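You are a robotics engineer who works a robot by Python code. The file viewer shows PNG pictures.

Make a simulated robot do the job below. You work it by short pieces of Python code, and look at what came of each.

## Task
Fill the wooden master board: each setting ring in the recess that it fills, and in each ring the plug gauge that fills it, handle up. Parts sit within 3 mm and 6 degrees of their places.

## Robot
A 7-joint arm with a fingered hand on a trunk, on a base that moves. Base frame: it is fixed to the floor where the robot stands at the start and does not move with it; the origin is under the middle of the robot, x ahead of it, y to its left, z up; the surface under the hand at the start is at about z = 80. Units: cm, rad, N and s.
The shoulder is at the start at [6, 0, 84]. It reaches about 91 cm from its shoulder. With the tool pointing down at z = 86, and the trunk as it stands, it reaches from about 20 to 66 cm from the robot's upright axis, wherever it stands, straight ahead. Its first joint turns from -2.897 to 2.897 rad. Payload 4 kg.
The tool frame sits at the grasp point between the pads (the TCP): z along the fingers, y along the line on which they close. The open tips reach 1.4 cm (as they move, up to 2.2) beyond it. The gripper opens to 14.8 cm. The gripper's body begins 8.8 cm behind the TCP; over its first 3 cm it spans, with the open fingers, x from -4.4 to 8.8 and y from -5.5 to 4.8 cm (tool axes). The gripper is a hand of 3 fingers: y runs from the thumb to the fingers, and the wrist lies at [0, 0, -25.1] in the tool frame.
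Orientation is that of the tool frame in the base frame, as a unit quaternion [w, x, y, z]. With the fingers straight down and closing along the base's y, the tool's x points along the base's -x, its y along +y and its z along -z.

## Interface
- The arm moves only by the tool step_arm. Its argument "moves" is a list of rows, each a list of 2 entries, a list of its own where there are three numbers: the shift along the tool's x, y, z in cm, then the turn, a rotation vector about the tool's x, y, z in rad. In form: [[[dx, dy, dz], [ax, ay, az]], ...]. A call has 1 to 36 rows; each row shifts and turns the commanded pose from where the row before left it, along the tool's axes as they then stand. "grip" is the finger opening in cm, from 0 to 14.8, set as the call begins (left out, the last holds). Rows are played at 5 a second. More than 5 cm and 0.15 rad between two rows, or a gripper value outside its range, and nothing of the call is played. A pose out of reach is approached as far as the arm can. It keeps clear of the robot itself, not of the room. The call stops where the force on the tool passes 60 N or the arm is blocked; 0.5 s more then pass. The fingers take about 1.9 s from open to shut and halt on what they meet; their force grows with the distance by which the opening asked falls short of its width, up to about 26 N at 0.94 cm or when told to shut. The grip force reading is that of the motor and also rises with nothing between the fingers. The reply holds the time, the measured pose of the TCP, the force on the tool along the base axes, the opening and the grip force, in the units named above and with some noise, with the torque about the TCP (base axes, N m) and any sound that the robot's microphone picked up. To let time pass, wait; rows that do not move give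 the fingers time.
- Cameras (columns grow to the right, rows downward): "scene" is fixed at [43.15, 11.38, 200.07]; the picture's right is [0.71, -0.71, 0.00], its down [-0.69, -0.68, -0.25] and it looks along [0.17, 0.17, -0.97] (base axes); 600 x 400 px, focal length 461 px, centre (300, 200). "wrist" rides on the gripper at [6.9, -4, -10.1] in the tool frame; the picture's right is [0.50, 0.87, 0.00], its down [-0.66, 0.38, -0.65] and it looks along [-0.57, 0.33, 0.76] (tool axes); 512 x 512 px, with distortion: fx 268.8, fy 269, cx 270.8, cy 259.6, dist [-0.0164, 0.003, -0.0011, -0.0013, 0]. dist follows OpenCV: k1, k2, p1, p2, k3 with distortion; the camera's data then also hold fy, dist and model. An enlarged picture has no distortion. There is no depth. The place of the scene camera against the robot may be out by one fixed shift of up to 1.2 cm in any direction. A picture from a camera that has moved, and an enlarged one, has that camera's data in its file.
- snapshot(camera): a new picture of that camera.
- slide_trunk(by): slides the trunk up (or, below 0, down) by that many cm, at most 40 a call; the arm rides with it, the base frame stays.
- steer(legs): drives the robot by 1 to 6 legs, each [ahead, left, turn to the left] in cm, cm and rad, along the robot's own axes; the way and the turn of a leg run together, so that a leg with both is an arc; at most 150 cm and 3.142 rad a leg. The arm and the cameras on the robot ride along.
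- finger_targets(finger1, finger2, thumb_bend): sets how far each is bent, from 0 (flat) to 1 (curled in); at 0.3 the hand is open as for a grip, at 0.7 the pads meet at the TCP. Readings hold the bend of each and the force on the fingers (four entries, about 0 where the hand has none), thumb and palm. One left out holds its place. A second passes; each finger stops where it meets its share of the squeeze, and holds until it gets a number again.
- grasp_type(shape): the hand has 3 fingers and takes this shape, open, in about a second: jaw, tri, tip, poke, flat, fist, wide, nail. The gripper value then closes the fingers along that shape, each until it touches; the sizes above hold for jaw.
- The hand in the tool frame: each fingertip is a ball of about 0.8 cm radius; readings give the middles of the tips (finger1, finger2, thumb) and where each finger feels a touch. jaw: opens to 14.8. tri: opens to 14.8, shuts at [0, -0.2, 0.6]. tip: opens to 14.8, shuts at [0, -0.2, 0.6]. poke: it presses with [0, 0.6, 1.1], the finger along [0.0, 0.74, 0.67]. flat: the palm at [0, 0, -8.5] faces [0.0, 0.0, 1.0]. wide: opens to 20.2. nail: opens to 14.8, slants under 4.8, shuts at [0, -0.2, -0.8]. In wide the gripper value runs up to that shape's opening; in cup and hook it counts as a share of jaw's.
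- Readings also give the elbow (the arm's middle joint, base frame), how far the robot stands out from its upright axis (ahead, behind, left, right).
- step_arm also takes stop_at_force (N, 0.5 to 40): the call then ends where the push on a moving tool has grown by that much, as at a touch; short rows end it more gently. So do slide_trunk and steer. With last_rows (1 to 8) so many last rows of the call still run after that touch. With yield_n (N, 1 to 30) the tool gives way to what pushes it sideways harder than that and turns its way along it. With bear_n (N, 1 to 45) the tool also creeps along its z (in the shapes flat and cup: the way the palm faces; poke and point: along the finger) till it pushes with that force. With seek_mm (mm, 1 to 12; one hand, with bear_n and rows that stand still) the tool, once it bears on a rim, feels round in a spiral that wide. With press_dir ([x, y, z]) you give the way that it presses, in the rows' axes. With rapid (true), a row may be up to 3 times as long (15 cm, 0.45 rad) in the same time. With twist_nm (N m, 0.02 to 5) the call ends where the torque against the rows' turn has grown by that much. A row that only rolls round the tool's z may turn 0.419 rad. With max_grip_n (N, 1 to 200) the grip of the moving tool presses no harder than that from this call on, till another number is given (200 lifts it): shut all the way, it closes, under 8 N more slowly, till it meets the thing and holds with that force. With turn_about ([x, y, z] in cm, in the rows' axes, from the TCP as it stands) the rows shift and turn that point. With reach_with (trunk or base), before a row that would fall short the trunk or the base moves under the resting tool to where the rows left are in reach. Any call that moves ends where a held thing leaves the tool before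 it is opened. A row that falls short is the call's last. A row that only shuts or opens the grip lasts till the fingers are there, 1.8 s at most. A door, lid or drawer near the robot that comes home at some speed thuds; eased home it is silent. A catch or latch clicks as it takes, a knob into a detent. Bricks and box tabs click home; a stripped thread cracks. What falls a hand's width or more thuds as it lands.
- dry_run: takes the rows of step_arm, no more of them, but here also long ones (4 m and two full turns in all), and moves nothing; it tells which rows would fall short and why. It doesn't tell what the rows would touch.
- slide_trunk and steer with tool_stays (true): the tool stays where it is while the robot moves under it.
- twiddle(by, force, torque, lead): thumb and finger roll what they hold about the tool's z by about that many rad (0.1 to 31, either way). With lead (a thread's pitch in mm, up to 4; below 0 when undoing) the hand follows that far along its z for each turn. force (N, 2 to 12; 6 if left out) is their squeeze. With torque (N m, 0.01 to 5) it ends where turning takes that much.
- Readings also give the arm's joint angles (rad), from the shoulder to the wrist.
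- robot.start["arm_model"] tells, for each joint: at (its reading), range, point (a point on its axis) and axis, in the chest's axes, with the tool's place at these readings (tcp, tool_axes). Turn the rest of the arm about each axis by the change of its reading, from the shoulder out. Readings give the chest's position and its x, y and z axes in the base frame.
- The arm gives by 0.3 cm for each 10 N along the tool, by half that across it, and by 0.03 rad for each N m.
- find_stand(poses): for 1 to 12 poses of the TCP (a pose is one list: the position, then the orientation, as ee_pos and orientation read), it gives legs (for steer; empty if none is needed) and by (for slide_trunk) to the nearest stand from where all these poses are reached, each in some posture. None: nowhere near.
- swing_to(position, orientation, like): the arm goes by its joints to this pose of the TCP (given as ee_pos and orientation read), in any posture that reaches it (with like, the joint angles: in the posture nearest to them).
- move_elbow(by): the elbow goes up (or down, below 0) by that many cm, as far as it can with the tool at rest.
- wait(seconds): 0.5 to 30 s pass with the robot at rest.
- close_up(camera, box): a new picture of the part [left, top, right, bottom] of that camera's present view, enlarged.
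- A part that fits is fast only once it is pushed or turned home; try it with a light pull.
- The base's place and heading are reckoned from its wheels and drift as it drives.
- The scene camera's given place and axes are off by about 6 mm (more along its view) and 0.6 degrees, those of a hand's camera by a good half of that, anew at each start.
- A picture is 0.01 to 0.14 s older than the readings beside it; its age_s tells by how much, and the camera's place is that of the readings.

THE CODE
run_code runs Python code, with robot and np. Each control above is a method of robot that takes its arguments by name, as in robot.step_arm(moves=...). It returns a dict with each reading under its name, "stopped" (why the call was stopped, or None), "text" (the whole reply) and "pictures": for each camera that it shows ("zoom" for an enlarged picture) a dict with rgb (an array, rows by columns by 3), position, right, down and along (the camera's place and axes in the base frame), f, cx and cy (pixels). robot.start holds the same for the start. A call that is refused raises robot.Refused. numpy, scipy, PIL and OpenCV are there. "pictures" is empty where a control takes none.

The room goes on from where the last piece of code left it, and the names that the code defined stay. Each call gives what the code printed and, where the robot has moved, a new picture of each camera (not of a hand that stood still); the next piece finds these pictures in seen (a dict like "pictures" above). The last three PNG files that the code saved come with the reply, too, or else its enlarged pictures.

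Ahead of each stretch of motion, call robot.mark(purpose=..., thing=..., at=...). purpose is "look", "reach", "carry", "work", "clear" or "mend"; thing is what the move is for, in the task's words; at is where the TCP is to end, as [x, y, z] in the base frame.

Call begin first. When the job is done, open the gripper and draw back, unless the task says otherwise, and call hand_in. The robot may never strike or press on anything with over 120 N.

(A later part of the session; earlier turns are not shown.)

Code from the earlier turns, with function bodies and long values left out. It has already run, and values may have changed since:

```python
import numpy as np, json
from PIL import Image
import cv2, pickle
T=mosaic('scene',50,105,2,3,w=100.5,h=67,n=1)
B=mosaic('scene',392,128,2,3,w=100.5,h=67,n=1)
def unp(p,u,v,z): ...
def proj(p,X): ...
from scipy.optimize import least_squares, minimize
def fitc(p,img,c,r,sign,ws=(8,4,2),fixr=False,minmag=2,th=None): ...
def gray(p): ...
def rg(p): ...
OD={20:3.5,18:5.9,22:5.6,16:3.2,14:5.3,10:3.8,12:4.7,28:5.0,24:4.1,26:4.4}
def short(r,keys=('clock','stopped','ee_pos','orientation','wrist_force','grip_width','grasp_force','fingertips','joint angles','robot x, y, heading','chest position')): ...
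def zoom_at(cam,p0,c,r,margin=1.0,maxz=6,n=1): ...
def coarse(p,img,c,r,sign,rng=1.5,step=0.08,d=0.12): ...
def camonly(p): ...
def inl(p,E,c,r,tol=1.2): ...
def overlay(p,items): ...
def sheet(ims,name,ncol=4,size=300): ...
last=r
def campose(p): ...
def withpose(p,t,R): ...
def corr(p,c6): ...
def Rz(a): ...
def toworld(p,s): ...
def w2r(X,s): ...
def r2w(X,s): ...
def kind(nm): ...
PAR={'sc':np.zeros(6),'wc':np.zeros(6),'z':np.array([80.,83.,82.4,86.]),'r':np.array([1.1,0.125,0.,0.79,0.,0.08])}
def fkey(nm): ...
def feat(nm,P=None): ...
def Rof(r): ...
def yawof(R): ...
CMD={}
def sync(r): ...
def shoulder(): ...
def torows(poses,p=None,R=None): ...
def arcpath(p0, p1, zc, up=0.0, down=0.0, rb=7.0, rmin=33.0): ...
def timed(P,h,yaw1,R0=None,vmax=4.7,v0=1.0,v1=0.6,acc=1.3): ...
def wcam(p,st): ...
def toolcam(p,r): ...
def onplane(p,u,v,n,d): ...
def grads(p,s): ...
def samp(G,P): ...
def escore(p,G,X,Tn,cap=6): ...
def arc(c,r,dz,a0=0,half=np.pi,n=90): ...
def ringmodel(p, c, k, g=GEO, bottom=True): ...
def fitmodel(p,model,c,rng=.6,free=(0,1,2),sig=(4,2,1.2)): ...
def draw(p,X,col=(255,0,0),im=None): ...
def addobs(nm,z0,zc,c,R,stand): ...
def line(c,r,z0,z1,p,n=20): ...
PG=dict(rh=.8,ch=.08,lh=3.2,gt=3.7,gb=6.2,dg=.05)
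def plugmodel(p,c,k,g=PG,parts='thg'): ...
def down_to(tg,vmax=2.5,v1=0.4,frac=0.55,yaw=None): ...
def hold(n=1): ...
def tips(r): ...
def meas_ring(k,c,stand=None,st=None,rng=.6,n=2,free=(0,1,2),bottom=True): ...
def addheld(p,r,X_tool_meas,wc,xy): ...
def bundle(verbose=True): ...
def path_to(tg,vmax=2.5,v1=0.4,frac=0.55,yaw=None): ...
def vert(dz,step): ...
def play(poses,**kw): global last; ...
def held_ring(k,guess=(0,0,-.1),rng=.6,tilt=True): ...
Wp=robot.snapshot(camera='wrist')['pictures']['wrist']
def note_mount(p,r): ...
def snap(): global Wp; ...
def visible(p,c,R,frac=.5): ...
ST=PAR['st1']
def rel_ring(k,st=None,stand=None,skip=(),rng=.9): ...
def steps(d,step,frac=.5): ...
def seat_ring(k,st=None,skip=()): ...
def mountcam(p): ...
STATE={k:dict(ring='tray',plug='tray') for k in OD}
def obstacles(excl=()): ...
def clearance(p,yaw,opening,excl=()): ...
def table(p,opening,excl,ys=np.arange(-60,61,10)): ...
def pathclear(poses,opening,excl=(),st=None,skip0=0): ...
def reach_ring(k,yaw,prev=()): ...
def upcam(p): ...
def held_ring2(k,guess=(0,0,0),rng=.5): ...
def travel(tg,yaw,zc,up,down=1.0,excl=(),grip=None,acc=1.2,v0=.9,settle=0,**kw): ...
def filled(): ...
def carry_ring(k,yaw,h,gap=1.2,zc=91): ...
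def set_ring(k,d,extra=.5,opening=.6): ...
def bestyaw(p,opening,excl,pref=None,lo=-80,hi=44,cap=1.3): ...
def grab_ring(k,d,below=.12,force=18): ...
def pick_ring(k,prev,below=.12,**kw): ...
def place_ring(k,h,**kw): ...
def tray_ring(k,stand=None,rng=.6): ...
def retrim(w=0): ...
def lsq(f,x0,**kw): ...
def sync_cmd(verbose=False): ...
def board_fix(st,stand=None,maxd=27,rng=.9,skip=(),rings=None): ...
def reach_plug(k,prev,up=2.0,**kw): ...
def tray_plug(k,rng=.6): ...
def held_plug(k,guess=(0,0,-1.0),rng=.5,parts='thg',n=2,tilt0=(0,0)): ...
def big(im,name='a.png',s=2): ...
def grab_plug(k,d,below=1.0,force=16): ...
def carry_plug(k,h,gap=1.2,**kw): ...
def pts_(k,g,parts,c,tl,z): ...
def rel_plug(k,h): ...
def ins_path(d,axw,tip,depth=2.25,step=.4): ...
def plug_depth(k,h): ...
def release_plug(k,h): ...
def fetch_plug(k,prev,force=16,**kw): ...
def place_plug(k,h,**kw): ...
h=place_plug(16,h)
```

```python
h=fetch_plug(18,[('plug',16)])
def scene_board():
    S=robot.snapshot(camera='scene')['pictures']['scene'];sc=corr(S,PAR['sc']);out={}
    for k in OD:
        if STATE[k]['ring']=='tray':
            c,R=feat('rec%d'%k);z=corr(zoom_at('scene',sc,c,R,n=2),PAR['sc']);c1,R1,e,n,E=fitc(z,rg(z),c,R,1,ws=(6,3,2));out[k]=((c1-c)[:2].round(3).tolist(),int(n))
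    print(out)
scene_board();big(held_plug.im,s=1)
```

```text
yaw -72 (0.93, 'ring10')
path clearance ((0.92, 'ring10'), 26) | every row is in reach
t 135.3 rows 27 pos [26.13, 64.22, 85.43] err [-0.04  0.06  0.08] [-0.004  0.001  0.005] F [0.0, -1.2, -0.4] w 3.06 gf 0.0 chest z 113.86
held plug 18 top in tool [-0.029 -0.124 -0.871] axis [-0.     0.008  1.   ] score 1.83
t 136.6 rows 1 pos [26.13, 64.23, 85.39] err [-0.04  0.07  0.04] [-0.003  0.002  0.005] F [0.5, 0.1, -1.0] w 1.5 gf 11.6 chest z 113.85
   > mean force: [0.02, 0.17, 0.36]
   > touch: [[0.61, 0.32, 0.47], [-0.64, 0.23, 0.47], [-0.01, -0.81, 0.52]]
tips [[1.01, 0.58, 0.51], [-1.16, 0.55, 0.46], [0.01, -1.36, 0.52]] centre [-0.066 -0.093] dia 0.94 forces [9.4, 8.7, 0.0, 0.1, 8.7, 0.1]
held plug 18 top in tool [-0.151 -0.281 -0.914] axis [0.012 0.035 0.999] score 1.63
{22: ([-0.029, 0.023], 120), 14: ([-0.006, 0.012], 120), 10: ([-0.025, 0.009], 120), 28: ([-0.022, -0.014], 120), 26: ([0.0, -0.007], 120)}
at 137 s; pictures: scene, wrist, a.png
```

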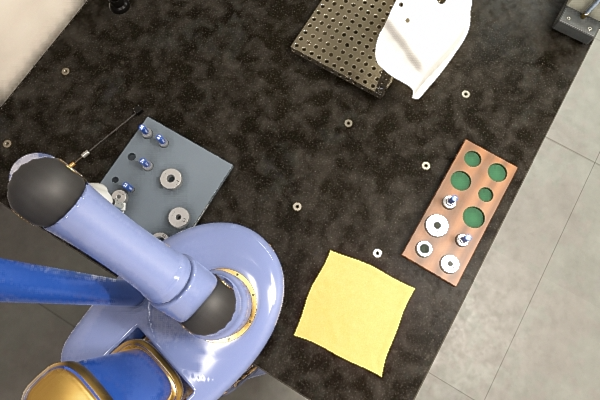

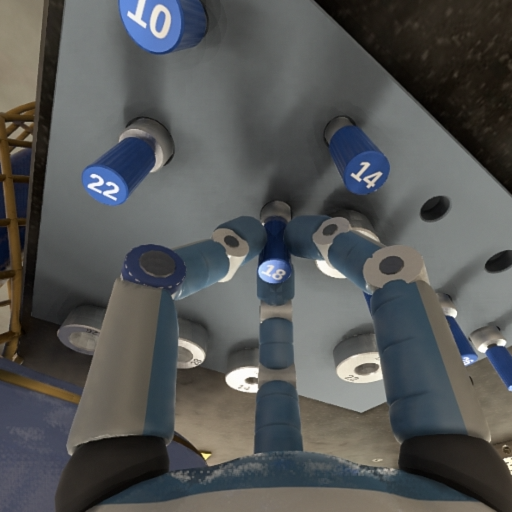

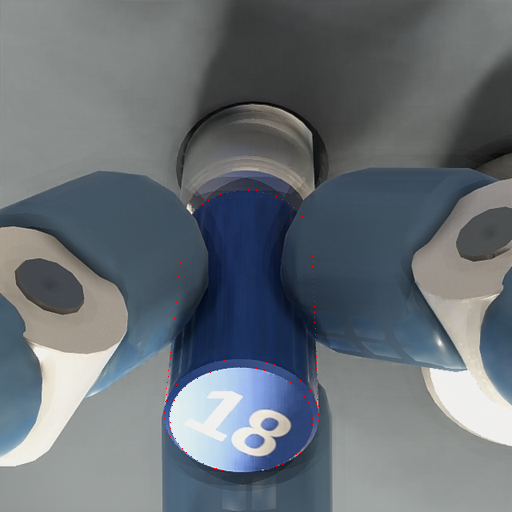

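```python
h=place_plug(18,h,pref=-40)
```

```text
yaw -40 (2.25, 'plug20')
path clearance ((1.8, 'plug14'), 0) | every row is in reach
t 142.5 rows 28 pos [83.95, 2.52, 89.46] err [ 0.09 -0.04 -0.07] [-0.002  0.001  0.   ] F [0.5, -0.1, -0.3] w 1.49 gf 15.8 chest z 114.04
   > touch: [[0.65, 0.26, 0.5], [-0.7, 0.25, 0.54], [0.11, -0.92, 0.52]]
tips [[1.01, 0.58, 0.51], [-1.16, 0.55, 0.46], [0.01, -1.36, 0.52]] centre [-0.066 -0.093] dia 0.94 forces [13.4, 12.5, 0.0, 0.1, 12.9, 0.0]
held plug 18 top in tool [-0.104 -0.277 -0.995] axis [0.001 0.026 1.   ] score 1.59
ring seen-model [-0.18 -0.08 -0.11] score 1.6 need (tip to ring top) [-0.34  -0.186 -1.224] plug axis [ 0.017  0.02  -1.   ]
t 145.1 rows 9 pos [83.82, 2.45, 86.19] err [ 0.23 -0.    0.  ] [ 0.006 -0.001 -0.002] F [-0.3, 0.0, 2.5] w 1.53 gf 14.9 chest z 114.03
   > touch: [[0.76, 0.31, 0.43], [-0.65, 0.32, 0.46], [0.07, -0.86, 0.44]]
   > stopped in row 9: the force on the tool changed by as much as was asked; the commanded pose now lies on the row's line, as far along as the tool got
depth 2.12
t 146.2 rows 1 pos [83.74, 2.49, 86.26] err [0.15 0.04 0.07] [ 0.006 -0.001 -0.002] F [-0.1, 0.1, -0.3] w 2.96 gf 0.1 chest z 114.03
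   > mean force: [-0.15, 0.04, 1.15]
held plug 18 top in tool [-0.061 -0.27  -1.071] axis [-0.01   0.022  1.   ] score 2.27
plug top minus ring top [0.022 0.024 4.004] axis [ 0.01  -0.002 -1.   ] ring score 1.35 ring seen-model [-0.32 -0.14 -0.03]
at 146 s; pictures: scene, wrist, b.png, a.png
```

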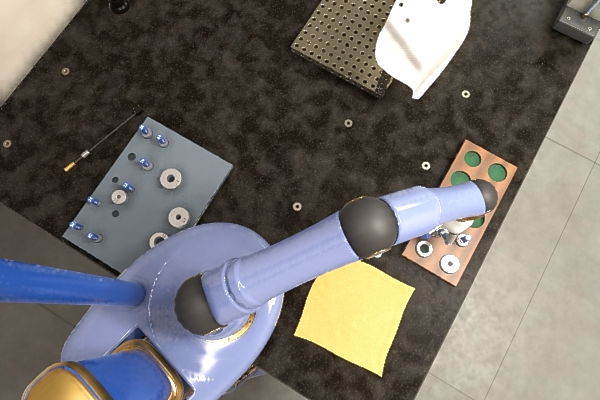

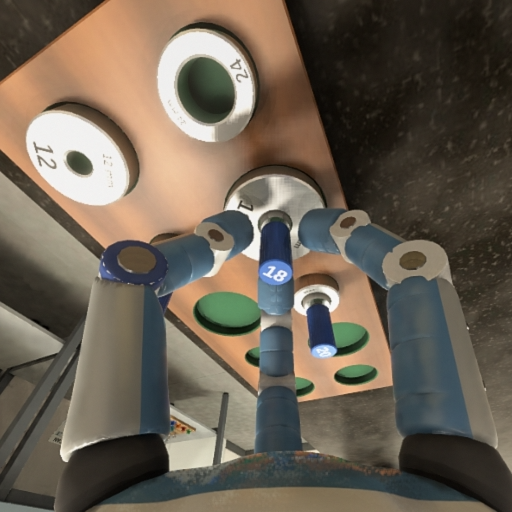

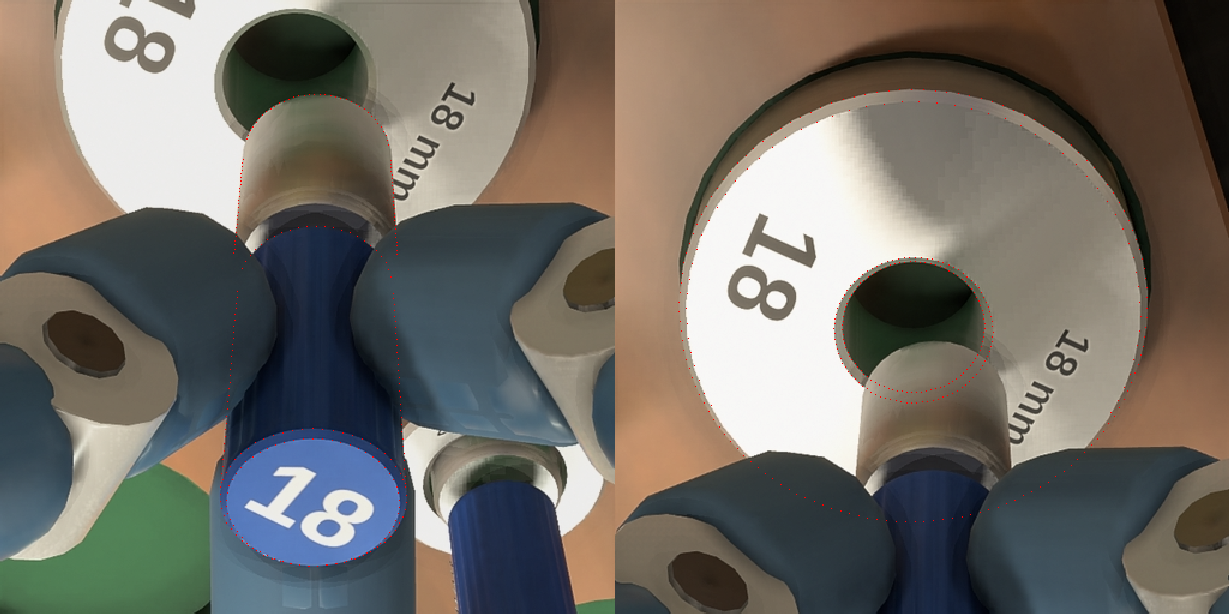

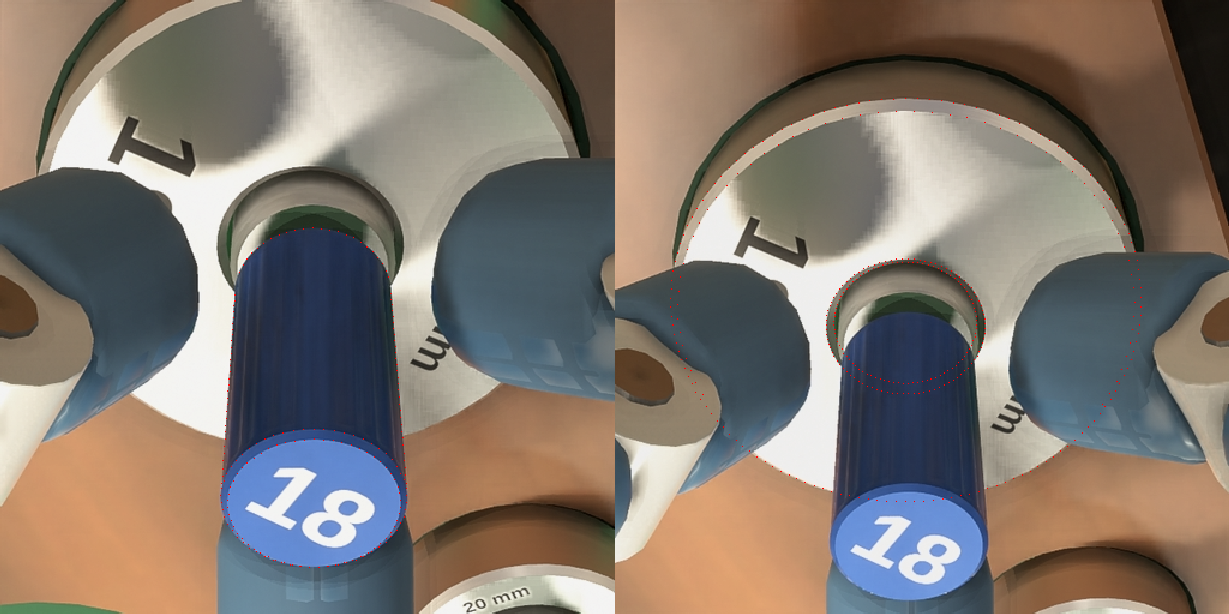

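```python
h=fetch_plug(12,[('plug',18)])
```

```text
yaw -32 (0.74, 'ring10')
path clearance ((0.66, 'ring10'), 23) | every row is in reach
t 151.4 rows 24 pos [33.44, 66.13, 85.24] err [-0.1   0.01 -0.11] [ 0.     0.    -0.003] F [0.9, -1.2, -0.7] w 2.88 gf 0.2 chest z 114.04
held plug 12 top in tool [-0.144 -0.082 -0.986] axis [-0.007  0.01   1.   ] score 1.72
t 152.8 rows 1 pos [33.46, 66.12, 85.26] err [-0.08 -0.   -0.09] [ 0.     0.    -0.003] F [-0.5, 0.3, 0.9] w 1.24 gf 15.8 chest z 114.03
   > mean force: [0.03, 0.12, 0.12]
   > touch: [[0.7, 0.47, 0.42], [-0.78, 0.56, 0.51], [-0.09, -0.7, 0.5]]
tips [[1.19, 0.75, 0.48], [-1.22, 0.67, 0.47], [0.05, -1.28, 0.5]] centre [0.006 0.08 ] dia 1.12 forces [14.4, 14.3, 0.1, 0.1, 14.1, 0.0]
held plug 12 top in tool [-0.107 -0.055 -1.12 ] axis [-0.002  0.013  1.   ] score 1.41
at 153 s; pictures: scene, wrist, a.png
```

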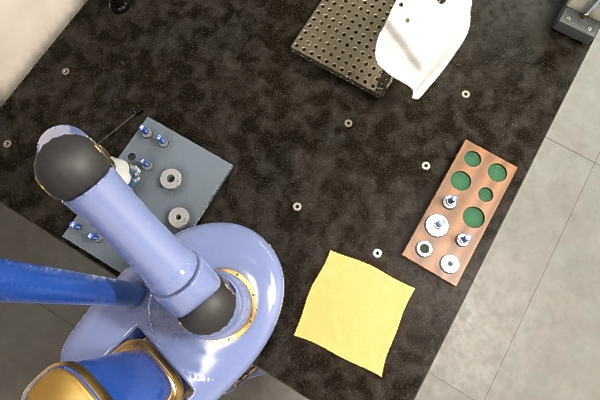

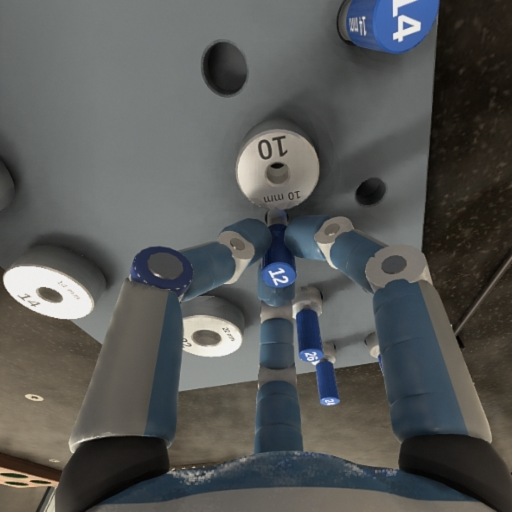

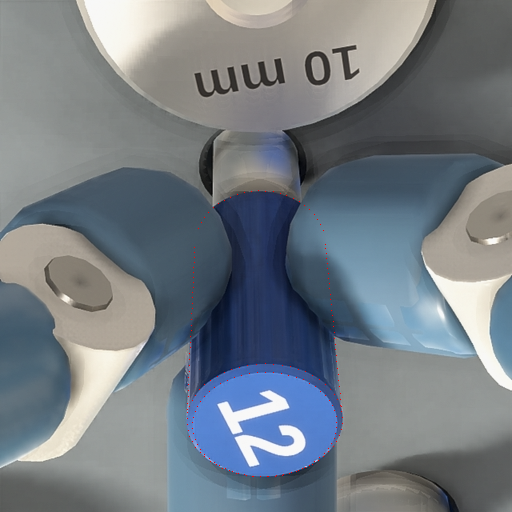

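```python
h=place_plug(12,h)
```

```text
yaw -32 (1.92, 'plug16')
path clearance ((1.52, 'ring10'), 0) | every row is in reach
t 158.6 rows 28 pos [78.45, -6.41, 89.42] err [-0.07  0.16  0.09] [ 0.     0.    -0.003] F [0.7, 0.7, -0.1] w 1.24 gf 16.0 chest z 114.05
   > touch: [[0.71, 0.48, 0.47], [-0.68, 0.47, 0.52], [0.04, -0.6, 0.52]]
tips [[1.19, 0.75, 0.48], [-1.16, 0.59, 0.5], [-0.09, -1.04, 0.47]] centre [0.046 0.215] dia 0.93 forces [14.9, 14.3, 0.0, 0.0, 12.6, 0.0]
held plug 12 top in tool [-0.137  0.038 -1.125] axis [-0.005 -0.004  1.   ] score 1.52
ring seen-model [-0.19 -0.02 -0.05] score 1.88 need (tip to ring top) [-0.283 -0.101 -1.29 ] plug axis [ 0.003 -0.007 -1.   ]
t 160.9 rows 9 pos [78.23, -6.71, 85.96] err [-0.01 -0.04  0.17] [-0.001 -0.002 -0.003] F [-0.2, 0.2, 2.0] w 1.23 gf 15.8 chest z 114.06
   > touch: [[0.59, 0.5, 0.48], [-0.73, 0.65, 0.51], [0.01, -0.55, 0.45]]
depth 2.25
t 162.3 rows 1 pos [78.2, -6.61, 85.98] err [-0.04  0.06  0.19] [ 0.     0.    -0.003] F [0.1, -0.6, 0.2] w 2.99 gf 0.1 chest z 114.05
   > mean force: [0.12, 0.2, 1.2]
held plug 12 top in tool [-0.136  0.074 -1.266] axis [-0.005  0.005  1.   ] score 2.03
plug top minus ring top [-0.008 -0.028  4.001] axis [ 0.01   0.001 -1.   ] ring score 1.03 ring seen-model [-0.16 -0.11 -0.03]
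at 162 s; pictures: scene, wrist, b.png, a.png
```

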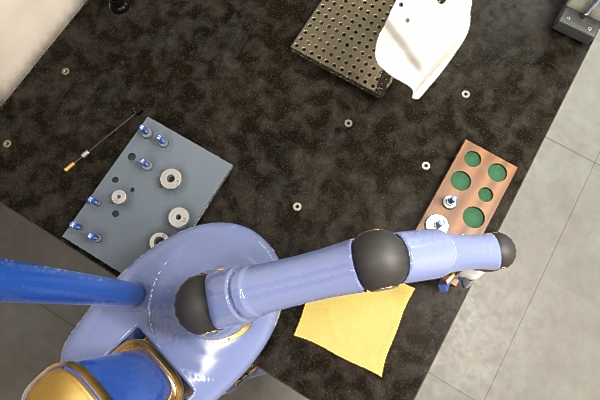

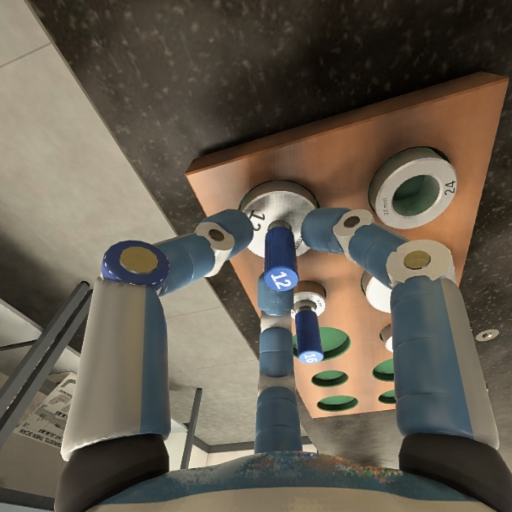

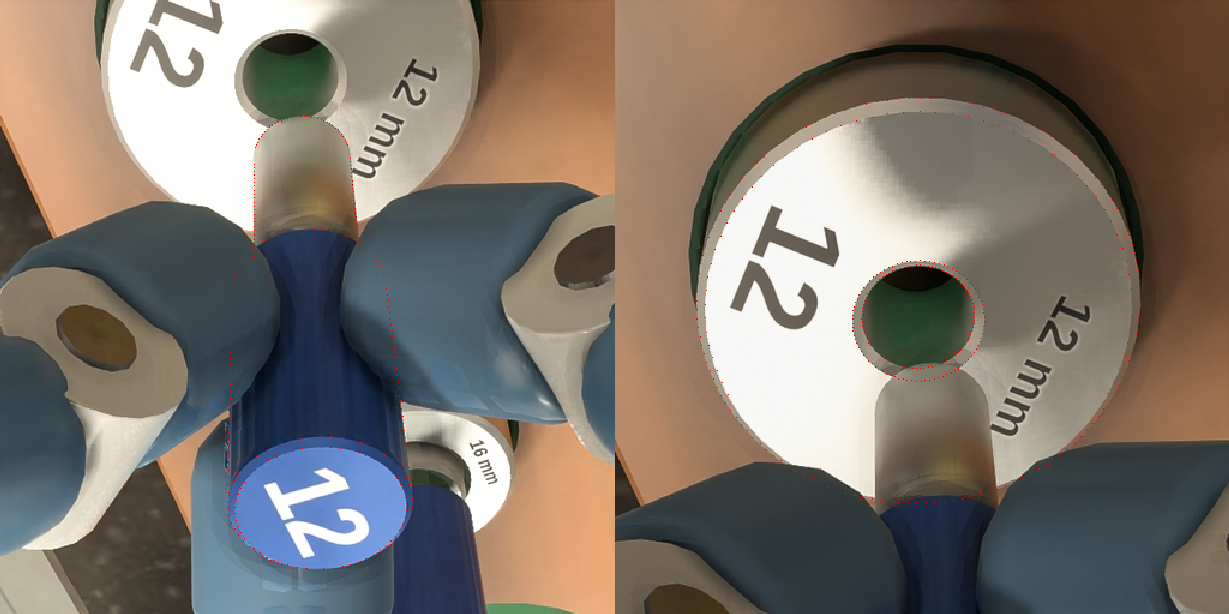

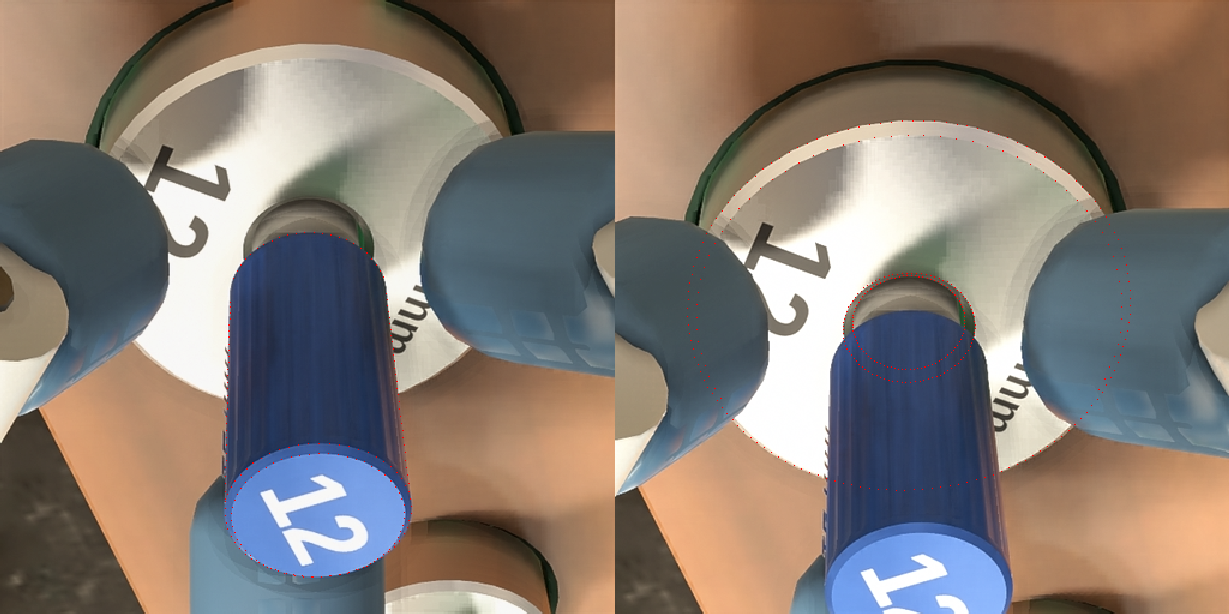

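```python
h=fetch_plug(24,[('plug',12)])
```

```text
yaw -12 (1.37, 'plug28')
path clearance ((1.43, 'plug28'), 23) | every row is in reach
t 167.6 rows 24 pos [48.33, 70.14, 85.21] err [ 0.06  0.1  -0.14] [0.    0.    0.003] F [-0.3, -0.4, 0.5] w 3.03 gf 0.0 chest z 114.0
held plug 24 top in tool [-0.07  -0.224 -1.073] axis [-0.006  0.006  1.   ] score 1.71
t 168.9 rows 1 pos [48.33, 70.13, 85.22] err [ 0.06  0.09 -0.13] [0.    0.    0.003] F [-0.4, -1.3, -0.6] w 1.12 gf 11.7 chest z 114.0
   > mean force: [-0.01, -0.26, 0.27]
   > touch: [[0.69, 0.41, 0.52], [-0.69, 0.62, 0.52], [-0.05, -0.71, 0.61]]
tips [[1.15, 0.69, 0.69], [-1.27, 0.75, 0.51], [0.07, -1.24, 0.59]] centre [-0.075  0.108] dia 1.11 forces [7.1, 7.0, 0.0, 0.0, 7.6, 0.1]
held plug 24 top in tool [-0.108 -0.013 -1.033] axis [-0.015 -0.029  0.999] score 1.36
at 169 s; pictures: scene, wrist, a.png
```

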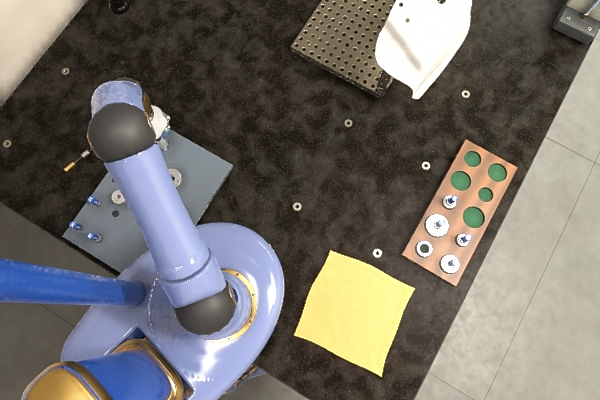

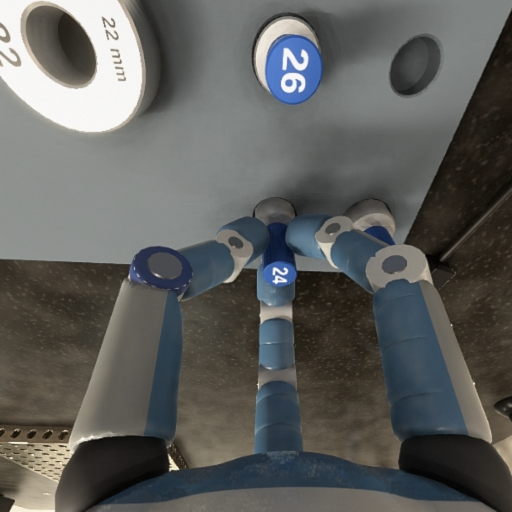

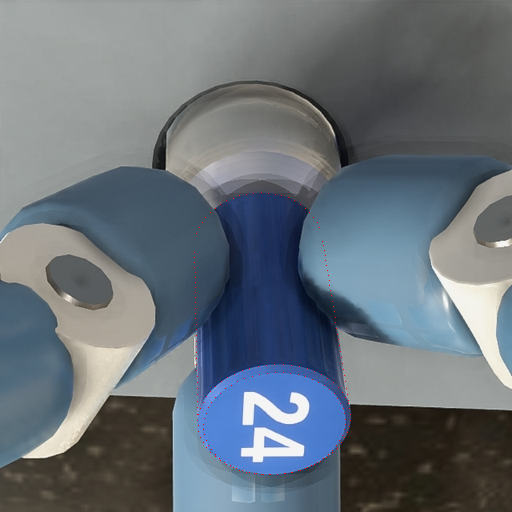

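```python
h=place_plug(24,h)
```

```text
yaw -12 (1.66, 'plug18')
cmd sync [-0.08 -0.02  0.08] [0.     0.     0.0003]
path clearance ((2.21, 'plug28'), 0) | every row is in reach
t 174.3 rows 25 pos [76.71, 0.57, 89.28] err [ 0.01  0.02 -0.13] [0.    0.    0.003] F [-0.8, 0.1, -1.2] w 1.2 gf 16.2 chest z 114.03
   > touch: [[0.68, 0.66, 0.45], [-0.81, 0.57, 0.53], [-0.12, -0.24, 0.3]]
tips [[1.22, 0.72, 0.51], [-1.35, 0.74, 0.48], [-0.02, -0.88, 0.43]] centre [-0.067  0.437] dia 1.04 forces [16.2, 17.8, 0.0, 0.1, 8.3, 0.0]
held plug 24 top in tool [-0.2    0.334 -1.007] axis [ 0.02  -0.039  0.999] score 1.42
ring seen-model [-0.03 -0.08 -0.06] score 1.46 need (tip to ring top) [-0.147 -0.084 -1.16 ] plug axis [-0.029 -0.034 -0.999]
t 176.9 rows 9 pos [76.46, 0.24, 86.18] err [ 0.03 -0.08  0.  ] [-0.002 -0.001  0.003] F [0.4, -1.3, 0.6] w 1.15 gf 16.3 chest z 114.03
   > touch: [[0.66, 0.71, 0.44], [-0.78, 0.65, 0.49], [-0.06, -0.29, 0.47]]
   > stopped in row 9: the force on the tool changed by as much as was asked; the commanded pose now lies on the row's line, as far along as the tool got
depth 2.08
t 178.2 rows 1 pos [76.46, 0.26, 86.15] err [ 0.03 -0.06 -0.03] [-0.002 -0.001  0.003] F [-0.2, 0.6, 0.6] w 2.9 gf 0.1 chest z 114.03
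   > mean force: [0.03, -0.25, 0.62]
held plug 24 top in tool [-0.186  0.358 -1.011] axis [ 0.012 -0.025  1.   ] score 1.95
plug top minus ring top [-0.007  0.04   3.977] axis [ 0.008  0.006 -1.   ] ring score 1.15 ring seen-model [-0.17  0.1  -0.06]
at 178 s; pictures: scene, wrist, b.png, a.png
```

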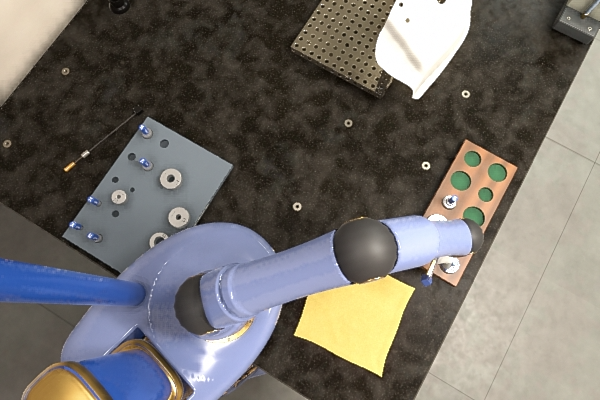

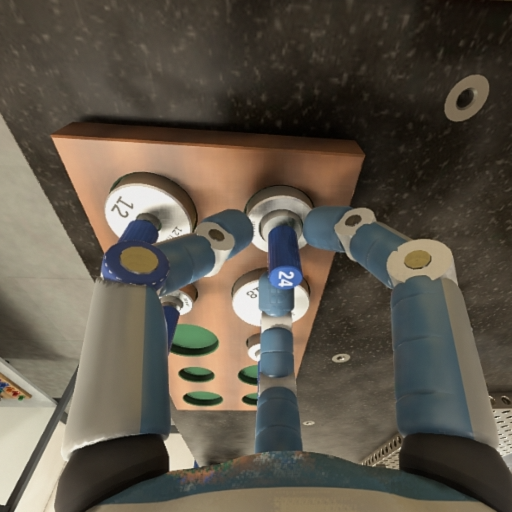

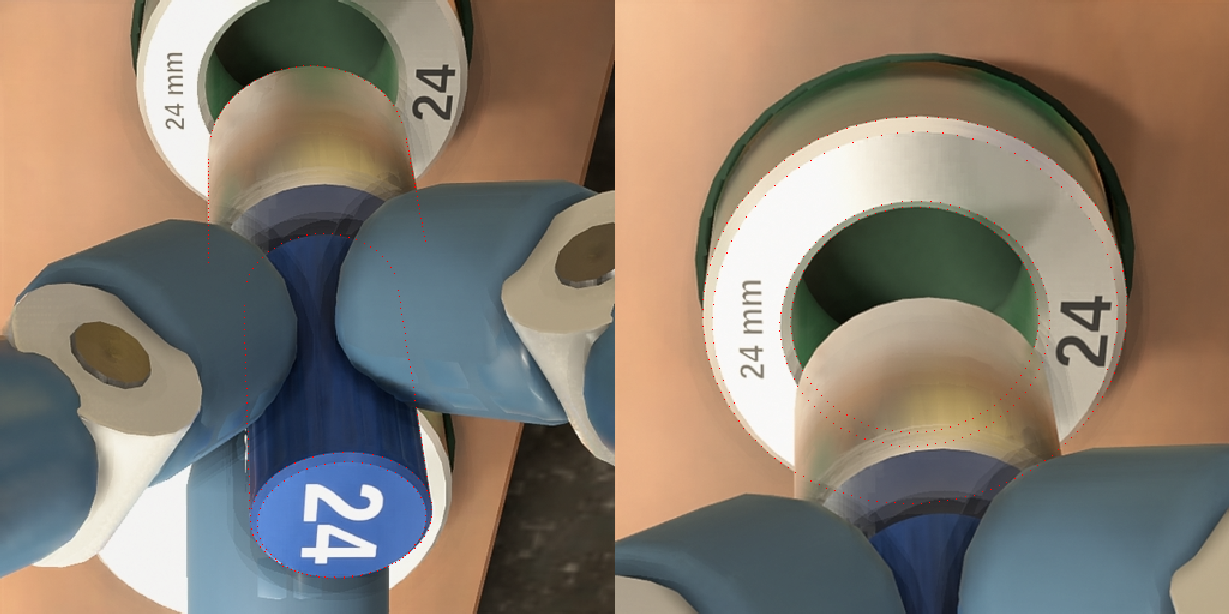

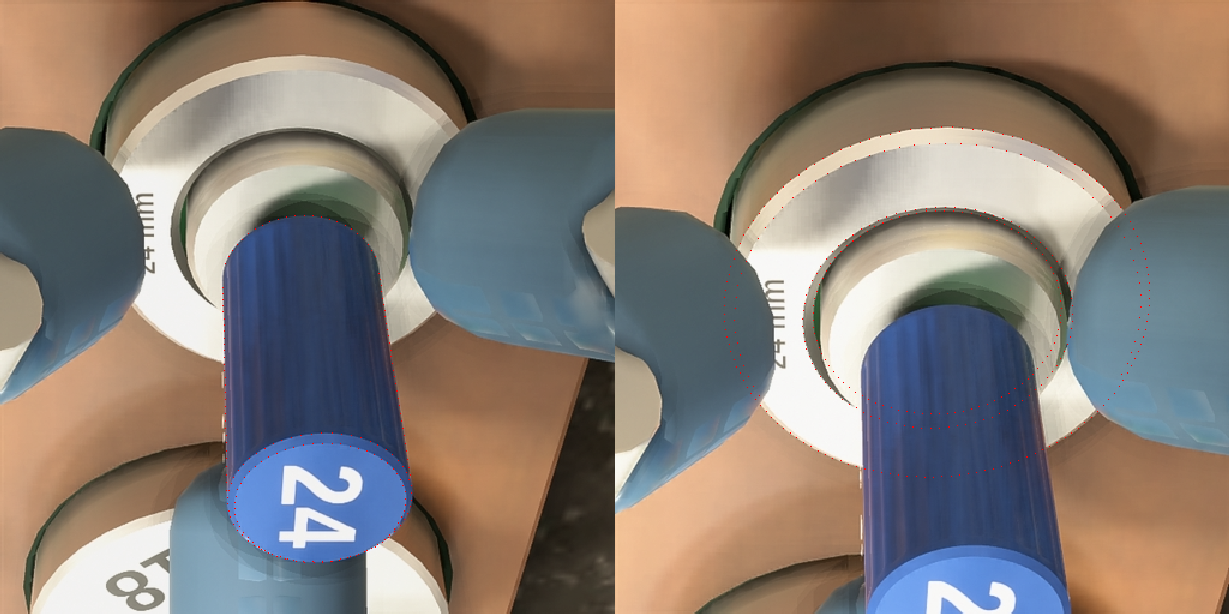

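```python
print(last['robot x, y, heading'],last['chest position'],last['chest axes'],ST)
FREE=[(x,y) for x,ys in [(15,np.arange(-60,53,7.5)),(22.5,[52.5,45,37.5,30,22.5,-22.5,-30,-37.5]),(30,[30,-37.5]),(37.5,[-37.5]),(45,[-37.5]),(52.5,[-37.5]),(60,[-37.5])] for y in ys]
BLOCK=[(22.5,y) for y in(15,7.5,0,-7.5,-15)]+[(30,22.5),(30,-22.5),(30,-30),(37.5,-30),(45,-30),(52.5,-30)]
def probe(dx,dy,rad=63.):
    b=np.array(last['robot x, y, heading']);M=Rz(b[2])[:2,:2];c=b[:2]+M@[dx,dy];sh=c+M@[6,0]
    ps=[[*map(float,sh+rad*np.array([np.cos(a+b[2]),np.sin(a+b[2])])),88,0,0,1,0] for a in(-2.0,-0.7,0.7,2.0)]
    r=robot.find_stand(poses=ps);L=r['legs']
    ok=L is not None and (np.allclose(L[0][:2],[dx,dy],atol=.6) if L else (dx==0 and dy==0));return c,ok,L,r['by']
for dy in np.arange(15,-68,-7.5):
    s=''
    for dx in np.arange(-15,38,7.5):
        if dy>-52 and dx>15: s+=' '*13;continue
        c,ok,L,by=probe(dx,dy);s+=' %5.1f,%5.1f%s'%(c[0],c[1],'+' if ok else ('?' if L is not None else '-'))
    print(s)
```

```text
[25.72, 25.21, -0.008] [25.57, 25.46, 114.03] [[1.0, -0.0048, -0.0001], [0.0048, 1.0, 0.0], [0.0001, 0.0, 1.0]] [ 0.49534658 -0.0298382  -0.00483572]
  10.8, 40.3-  18.3, 40.3-  25.8, 40.2-  33.3, 40.1-  40.8, 40.1-                                       
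  10.8, 32.8-  18.3, 32.8-  25.8, 32.7-  33.3, 32.6-  40.8, 32.6-                                       
  10.7, 25.3-  18.2, 25.3-  25.7, 25.2-  33.2, 25.2-  40.7, 25.1-                                       
  10.7, 17.8-  18.2, 17.8-  25.7, 17.7-  33.2, 17.7-  40.7, 17.6-                                       
  10.6, 10.3-  18.1, 10.3-  25.6, 10.2-  33.1, 10.2-  40.6, 10.1-                                       
  10.5,  2.8-  18.0,  2.8-  25.5,  2.7-  33.0,  2.7-  40.5,  2.6-                                       
  10.5, -4.7-  18.0, -4.7-  25.5, -4.8-  33.0, -4.8-  40.5, -4.9-                                       
  10.4,-12.2-  17.9,-12.2-  25.4,-12.3-  32.9,-12.3-  40.4,-12.4-                                       
  10.4,-19.7-  17.9,-19.7-  25.4,-19.8-  32.9,-19.8-  40.4,-19.9-                                       
  10.3,-27.2-  17.8,-27.2-  25.3,-27.3-  32.8,-27.3-  40.3,-27.4-  47.8,-27.5-  55.3,-27.5-  62.8,-27.6-
  10.2,-34.7-  17.7,-34.7-  25.2,-34.8-  32.7,-34.8-  40.2,-34.9-  47.7,-35.0-  55.2,-35.0-  62.7,-35.1-
  10.2,-42.2-  17.7,-42.2-  25.2,-42.3-  32.7,-42.3-  40.2,-42.4-  47.7,-42.5-  55.2,-42.5-  62.7,-42.6-
at 178 s; pictures: scene, wrist
```

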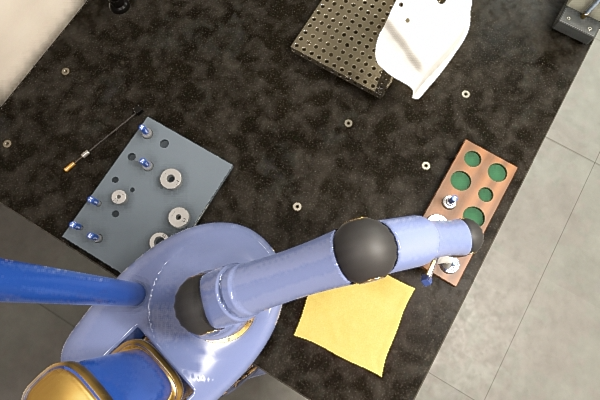

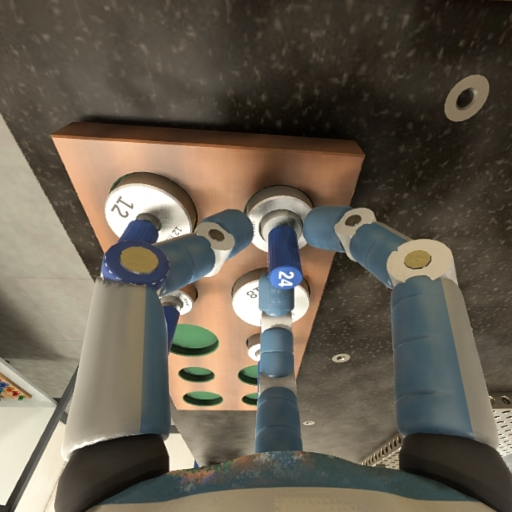

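```python
def probe(dx,dy,rad=60.):
    b=np.array(last['robot x, y, heading']);M=Rz(b[2])[:2,:2];c=b[:2]+M@[dx,dy];sh=c+M@[6,0]
    ps=[[*map(float,sh+rad*np.array([np.cos(a+b[2]),np.sin(a+b[2])])),84,0,0,1,0] for a in(-1.9,-0.7,0.7,1.9)]
    r=robot.find_stand(poses=ps);L=r['legs']
    ok=L is not None and (np.allclose(L[0][:2],[dx,dy],atol=.6) if L else (dx==0 and dy==0));return c,ok,L,r['by']
for dy in np.arange(15,-68,-7.5):
    s=''
    for dx in np.arange(-15,38,7.5):
        if dy>-52 and dx>15: s+=' '*13;continue
        c,ok,L,by=probe(dx,dy);s+=' %5.1f,%5.1f%s'%(c[0],c[1],'+' if ok else ('?' if L is not None else '-'))
    print(s)
```

```text
10.8, 40.3+  18.3, 40.3+  25.8, 40.2+  33.3, 40.1-  40.8, 40.1-                                       
  10.8, 32.8+  18.3, 32.8+  25.8, 32.7+  33.3, 32.6-  40.8, 32.6-                                       
  10.7, 25.3+  18.2, 25.3+  25.7, 25.2+  33.2, 25.2-  40.7, 25.1-                                       
  10.7, 17.8+  18.2, 17.8+  25.7, 17.7-  33.2, 17.7-  40.7, 17.6-                                       
  10.6, 10.3+  18.1, 10.3-  25.6, 10.2-  33.1, 10.2-  40.6, 10.1-                                       
  10.5,  2.8+  18.0,  2.8-  25.5,  2.7-  33.0,  2.7-  40.5,  2.6-                                       
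  10.5, -4.7+  18.0, -4.7-  25.5, -4.8-  33.0, -4.8-  40.5, -4.9-                                       
  10.4,-12.2+  17.9,-12.2+  25.4,-12.3-  32.9,-12.3-  40.4,-12.4-                                       
  10.4,-19.7+  17.9,-19.7+  25.4,-19.8-  32.9,-19.8-  40.4,-19.9-                                       
  10.3,-27.2+  17.8,-27.2+  25.3,-27.3+  32.8,-27.3-  40.3,-27.4-  47.8,-27.5-  55.3,-27.5-  62.8,-27.6-
  10.2,-34.7+  17.7,-34.7+  25.2,-34.8+  32.7,-34.8+  40.2,-34.9-  47.7,-35.0-  55.2,-35.0+  62.7,-35.1+
  10.2,-42.2+  17.7,-42.2+  25.2,-42.3+  32.7,-42.3+  40.2,-42.4+  47.7,-42.5+  55.2,-42.5+  62.7,-42.6+
at 178 s; pictures: scene, wrist
```

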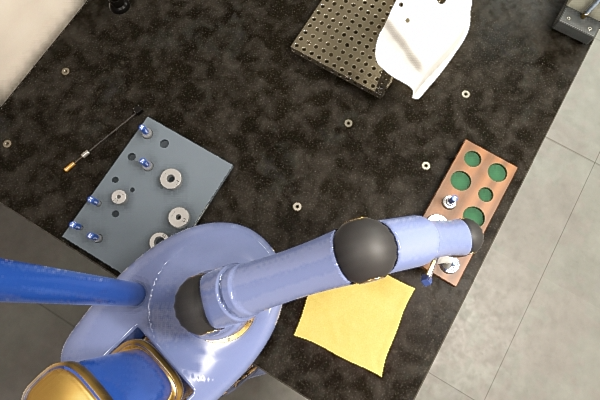

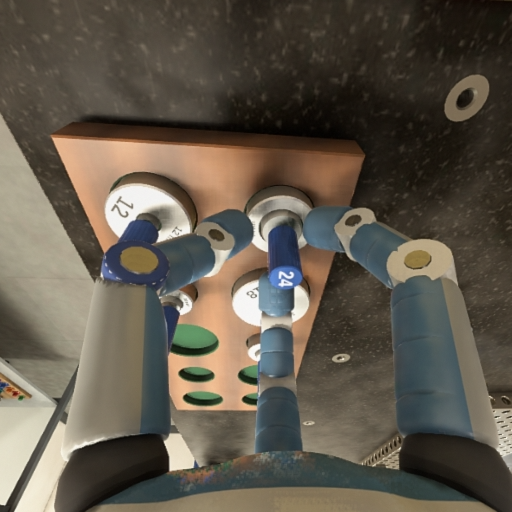

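```python
Bc=corr(B,PAR['sc']);Tc=corr(T,PAR['sc'])
BCOR=np.array([unp(Bc,u,v,82.15) for u,v in [(441,69),(749,236),(384,944),(63,755)]]);TCOR=np.array([unp(Tc,u,v,81.54) for u,v in [(584,69.5),(1091,358),(606,1109),(74,784)]])
def world_model(cam,excl=(),maxd=45):
    L=[]
    for k,s in STATE.items():
        rc,R=feat('rec%d'%k);tp=feat('top%d'%k)[0]+[0,0,.08]
        if s['ring']=='board':
            L+=[arc(rc+[0,0,1.09],OD[k]/2,-.1,n=50),arc(rc+[0,0,1.09],k/20+.05,0,n=24)]
        else:
            L.append(arc(rc,R,0,n=70))
            if ('ring',k) not in excl: c=feat('ring%d'%k)[0];L+=[arc(c,OD[k]/2,0,n=60),arc(c,k/20+.05,.05,n=40)]
        if s['plug']=='board': c=rc+[0,0,5.09];L+=[arc(c,.8,-.05,n=24),line(c,.8,-.2,-3.1,cam,8)]
        elif ('plug',k) not in excl: L+=[arc(tp,.8,-.05,n=30),line(tp,.8,-.2,-3.1,cam,12)]
        if s['plug']=='board' or ('plug',k) in excl: L.append(arc(np.r_[tp[:2],81.54],k/20+.1,0,n=30))
    for i in range(6): L.append(arc(*feat('ins%d'%i),0,n=30))
    for C in(BCOR,TCOR):
        for a,b in zip(C,np.roll(C,-1,0)):
            n=int(np.linalg.norm(b-a)/.7);L.append((a+(b-a)*np.linspace(0,1,n)[:,None],np.tile((b-a)/np.linalg.norm(b-a),(n,1))))
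    X=np.vstack([l[0] for l in L]);Tn=np.vstack([l[1] for l in L]);v=X-cam['position']
    ok=(v@cam['along']>0.45*np.linalg.norm(v,axis=1))&(np.linalg.norm(v[:,:2],axis=1)<maxd);return X[ok],Tn[ok]
def localize(excl=(),rng=4.,update=True,turn=True):
    global ST
    snap();pw=wcam(Wp,ST);X,Tn=world_model(pw,excl);C0=r2w(last['ee_pos'],ST)*[1,1,0]
    def sc(G,x):
        M=Rz(x[2]);return escore(pw,G,(X-C0)@M.T+C0+[x[0],x[1],x[3]],Tn@M.T).sum()
    G=grads(Wp,2.2);g=np.arange(-rng,rng+.01,.2);Sg=np.array([[sc(G,(a,b,0,0)) for b in g] for a in g])
    from scipy.ndimage import maximum_filter
    pk=np.argwhere(Sg==maximum_filter(Sg,5));pk=sorted(pk,key=lambda ij:-Sg[tuple(ij)])[:4];res=[];Gs={s:grads(Wp,s) for s in(2.2,1.3,.8)}
    for i,j in pk:
        x=np.array([g[i],g[j],0,0.])
        for s in(2.2,1.3,.8):
            o=minimize(lambda x:-sc(Gs[s],x)+.5*(x[2]/.02)**2*4+(x[3]/.15)**2*3,x,method='Nelder-Mead',options=dict(initial_simplex=np.vstack([x,x+np.diag([.06*s,.06*s,.004*s,.04*s])]),xatol=1e-3,fatol=.05));x=o.x
        res.append((-o.fun,x))
    res.sort(key=lambda t:-t[0]);x=res[0][1];others=[round(s) for s,y in res[1:] if np.linalg.norm(y[:2]-x[:2])>.5]
    M=Rz(x[2]);localize.im=cv2.resize(Wp['rgb'],None,fx=2,fy=2)
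    for u,v in proj(pw,(X-C0)@M.T+C0+[x[0],x[1],x[3]])*2:
        if 0<=u<1023 and 0<=v<1023: localize.im[int(v):int(v)+2,int(u):int(u)+2]=(255,0,0)
    print('localize shift',x.round(3),'score',round(res[0][0]),'others',others,'n',len(X));assert not others or res[0][0]>1.25*max(others)
    if update:
        pr=w2r(C0+[x[0],x[1],0],ST);th=ST[2]-(x[2] if turn else 0);new=np.array([0,0,th]);new[:2]=(C0-r2w(pr,new))[:2];ST=new
        b=last['robot x, y, heading'];print('ST',ST.round(3),'base in world',r2w([b[0],b[1],0],ST)[:2].round(1),'heading',round(b[2]+ST[2],3))
localize(update=False);Image.fromarray(localize.im).save('a.png')
for k in(22,14,10,28,26):
    print(k,end=' tray ');bestyaw(np.r_[feat('ring%d'%k)[0][:2],83.4],OD[k]+1.1,[('ring',k)],pref=0,hi=60);print(end='   board ');bestyaw(np.r_[feat('rec%d'%k)[0][:2],83.7],OD[k]+.6,[('ring',k)],pref=0,hi=90,lo=-90)
```

```text
localize shift [-0.152  0.08  -0.001 -0.075] score 1541 others [653, 551, 499] n 1126
22 tray yaw 0 (3.12, 'ring14')
   board yaw 0 (1.78, 'ring18')
14 tray yaw 0 (1.76, 'ring28')
   board yaw 0 (2.34, 'ring20')
10 tray yaw 30 (1.34, 'plug14')
   board yaw 0 (2.95, 'plug20')
28 tray yaw 16 (1.33, 'ring14')
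   board yaw 0 (8.68, 'ring20')
26 tray yaw -42 (1.3, 'ring28')
   board yaw 0 (8.79, 'ring20')
at 178 s; pictures: a.png
```

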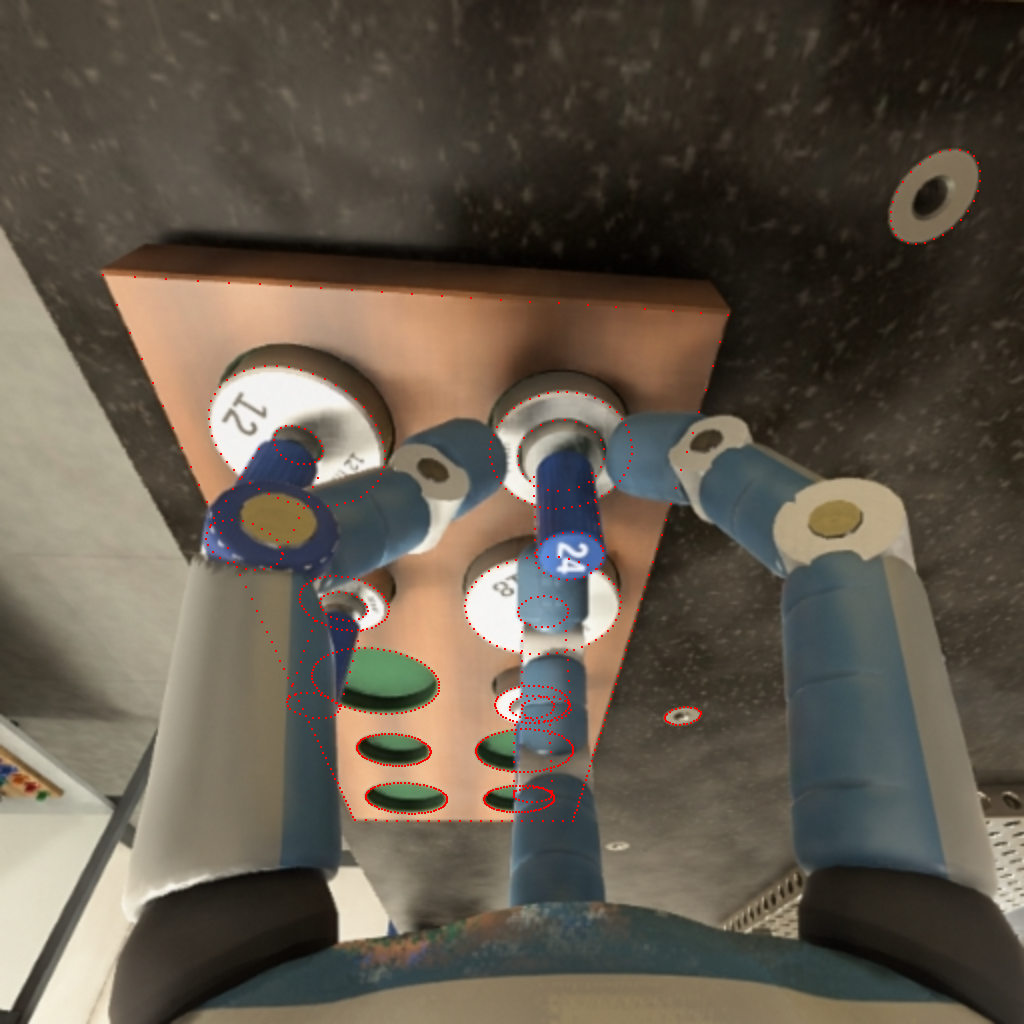

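```python
k=22;c=w2r(feat('ring%d'%k)[0],ST)
robot.mark(purpose='reach',thing='setting ring %d'%k,at=[float(c[0]),float(c[1]),83.35])
travel([c[0],c[1],89.3],np.radians(0),92.5,up=3.6,down=.5,excl=[('plug',24)])
c1,d=tray_ring(k);h=grab_ring(k,d,below=.2);Image.fromarray(held_ring2.im).save('a.png')
```

```text
path clearance ((2.59, 'plug18'), 0) | every row is in reach
t 182.8 rows 21 pos [42.83, 60.28, 89.11] err [-0.14 -0.23 -0.19] [-0.002  0.004 -0.004] F [0.1, 0.1, -0.1] w 2.81 gf 0.0 chest z 114.05
ring 22 seen-model [ 0.08 -0.11 -0.07] score 1.48 camera [ 0.22  0.   -5.63] model [ 0.   -0.   -5.76]
t 184.3 rows 6 pos [43.13, 60.55, 83.37] err [-0.01  0.05  0.03] [-0.     0.004 -0.004] F [-0.6, 0.2, 0.6] w 6.59 gf 0.0 chest z 114.05
ring top in tool before closing [-0.02 -0.14 -0.16]
t 185.7 rows 1 pos [42.99, 60.56, 83.2] err [-0.15  0.06 -0.14] [-0.002  0.004 -0.004] F [-0.3, 0.3, -0.3] w 5.22 gf 18.0 chest z 114.05
   > mean force: [-0.2, -0.15, 0.26]
   > touch: [[2.41, 1.53, 0.49], [-2.4, 1.4, 0.46], [-0.07, -2.67, 0.53]]
tips [[2.84, 1.59, 0.51], [-2.72, 1.63, 0.49], [0.02, -3.21, 0.47]] centre [0.048 0.002] dia 4.82 forces [14.6, 14.2, 0.1, 0.1, 13.8, 0.0]
ring top in tool [-0.06 -0.13 -0.27]
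at 186 s; pictures: scene, wrist, a.png
```

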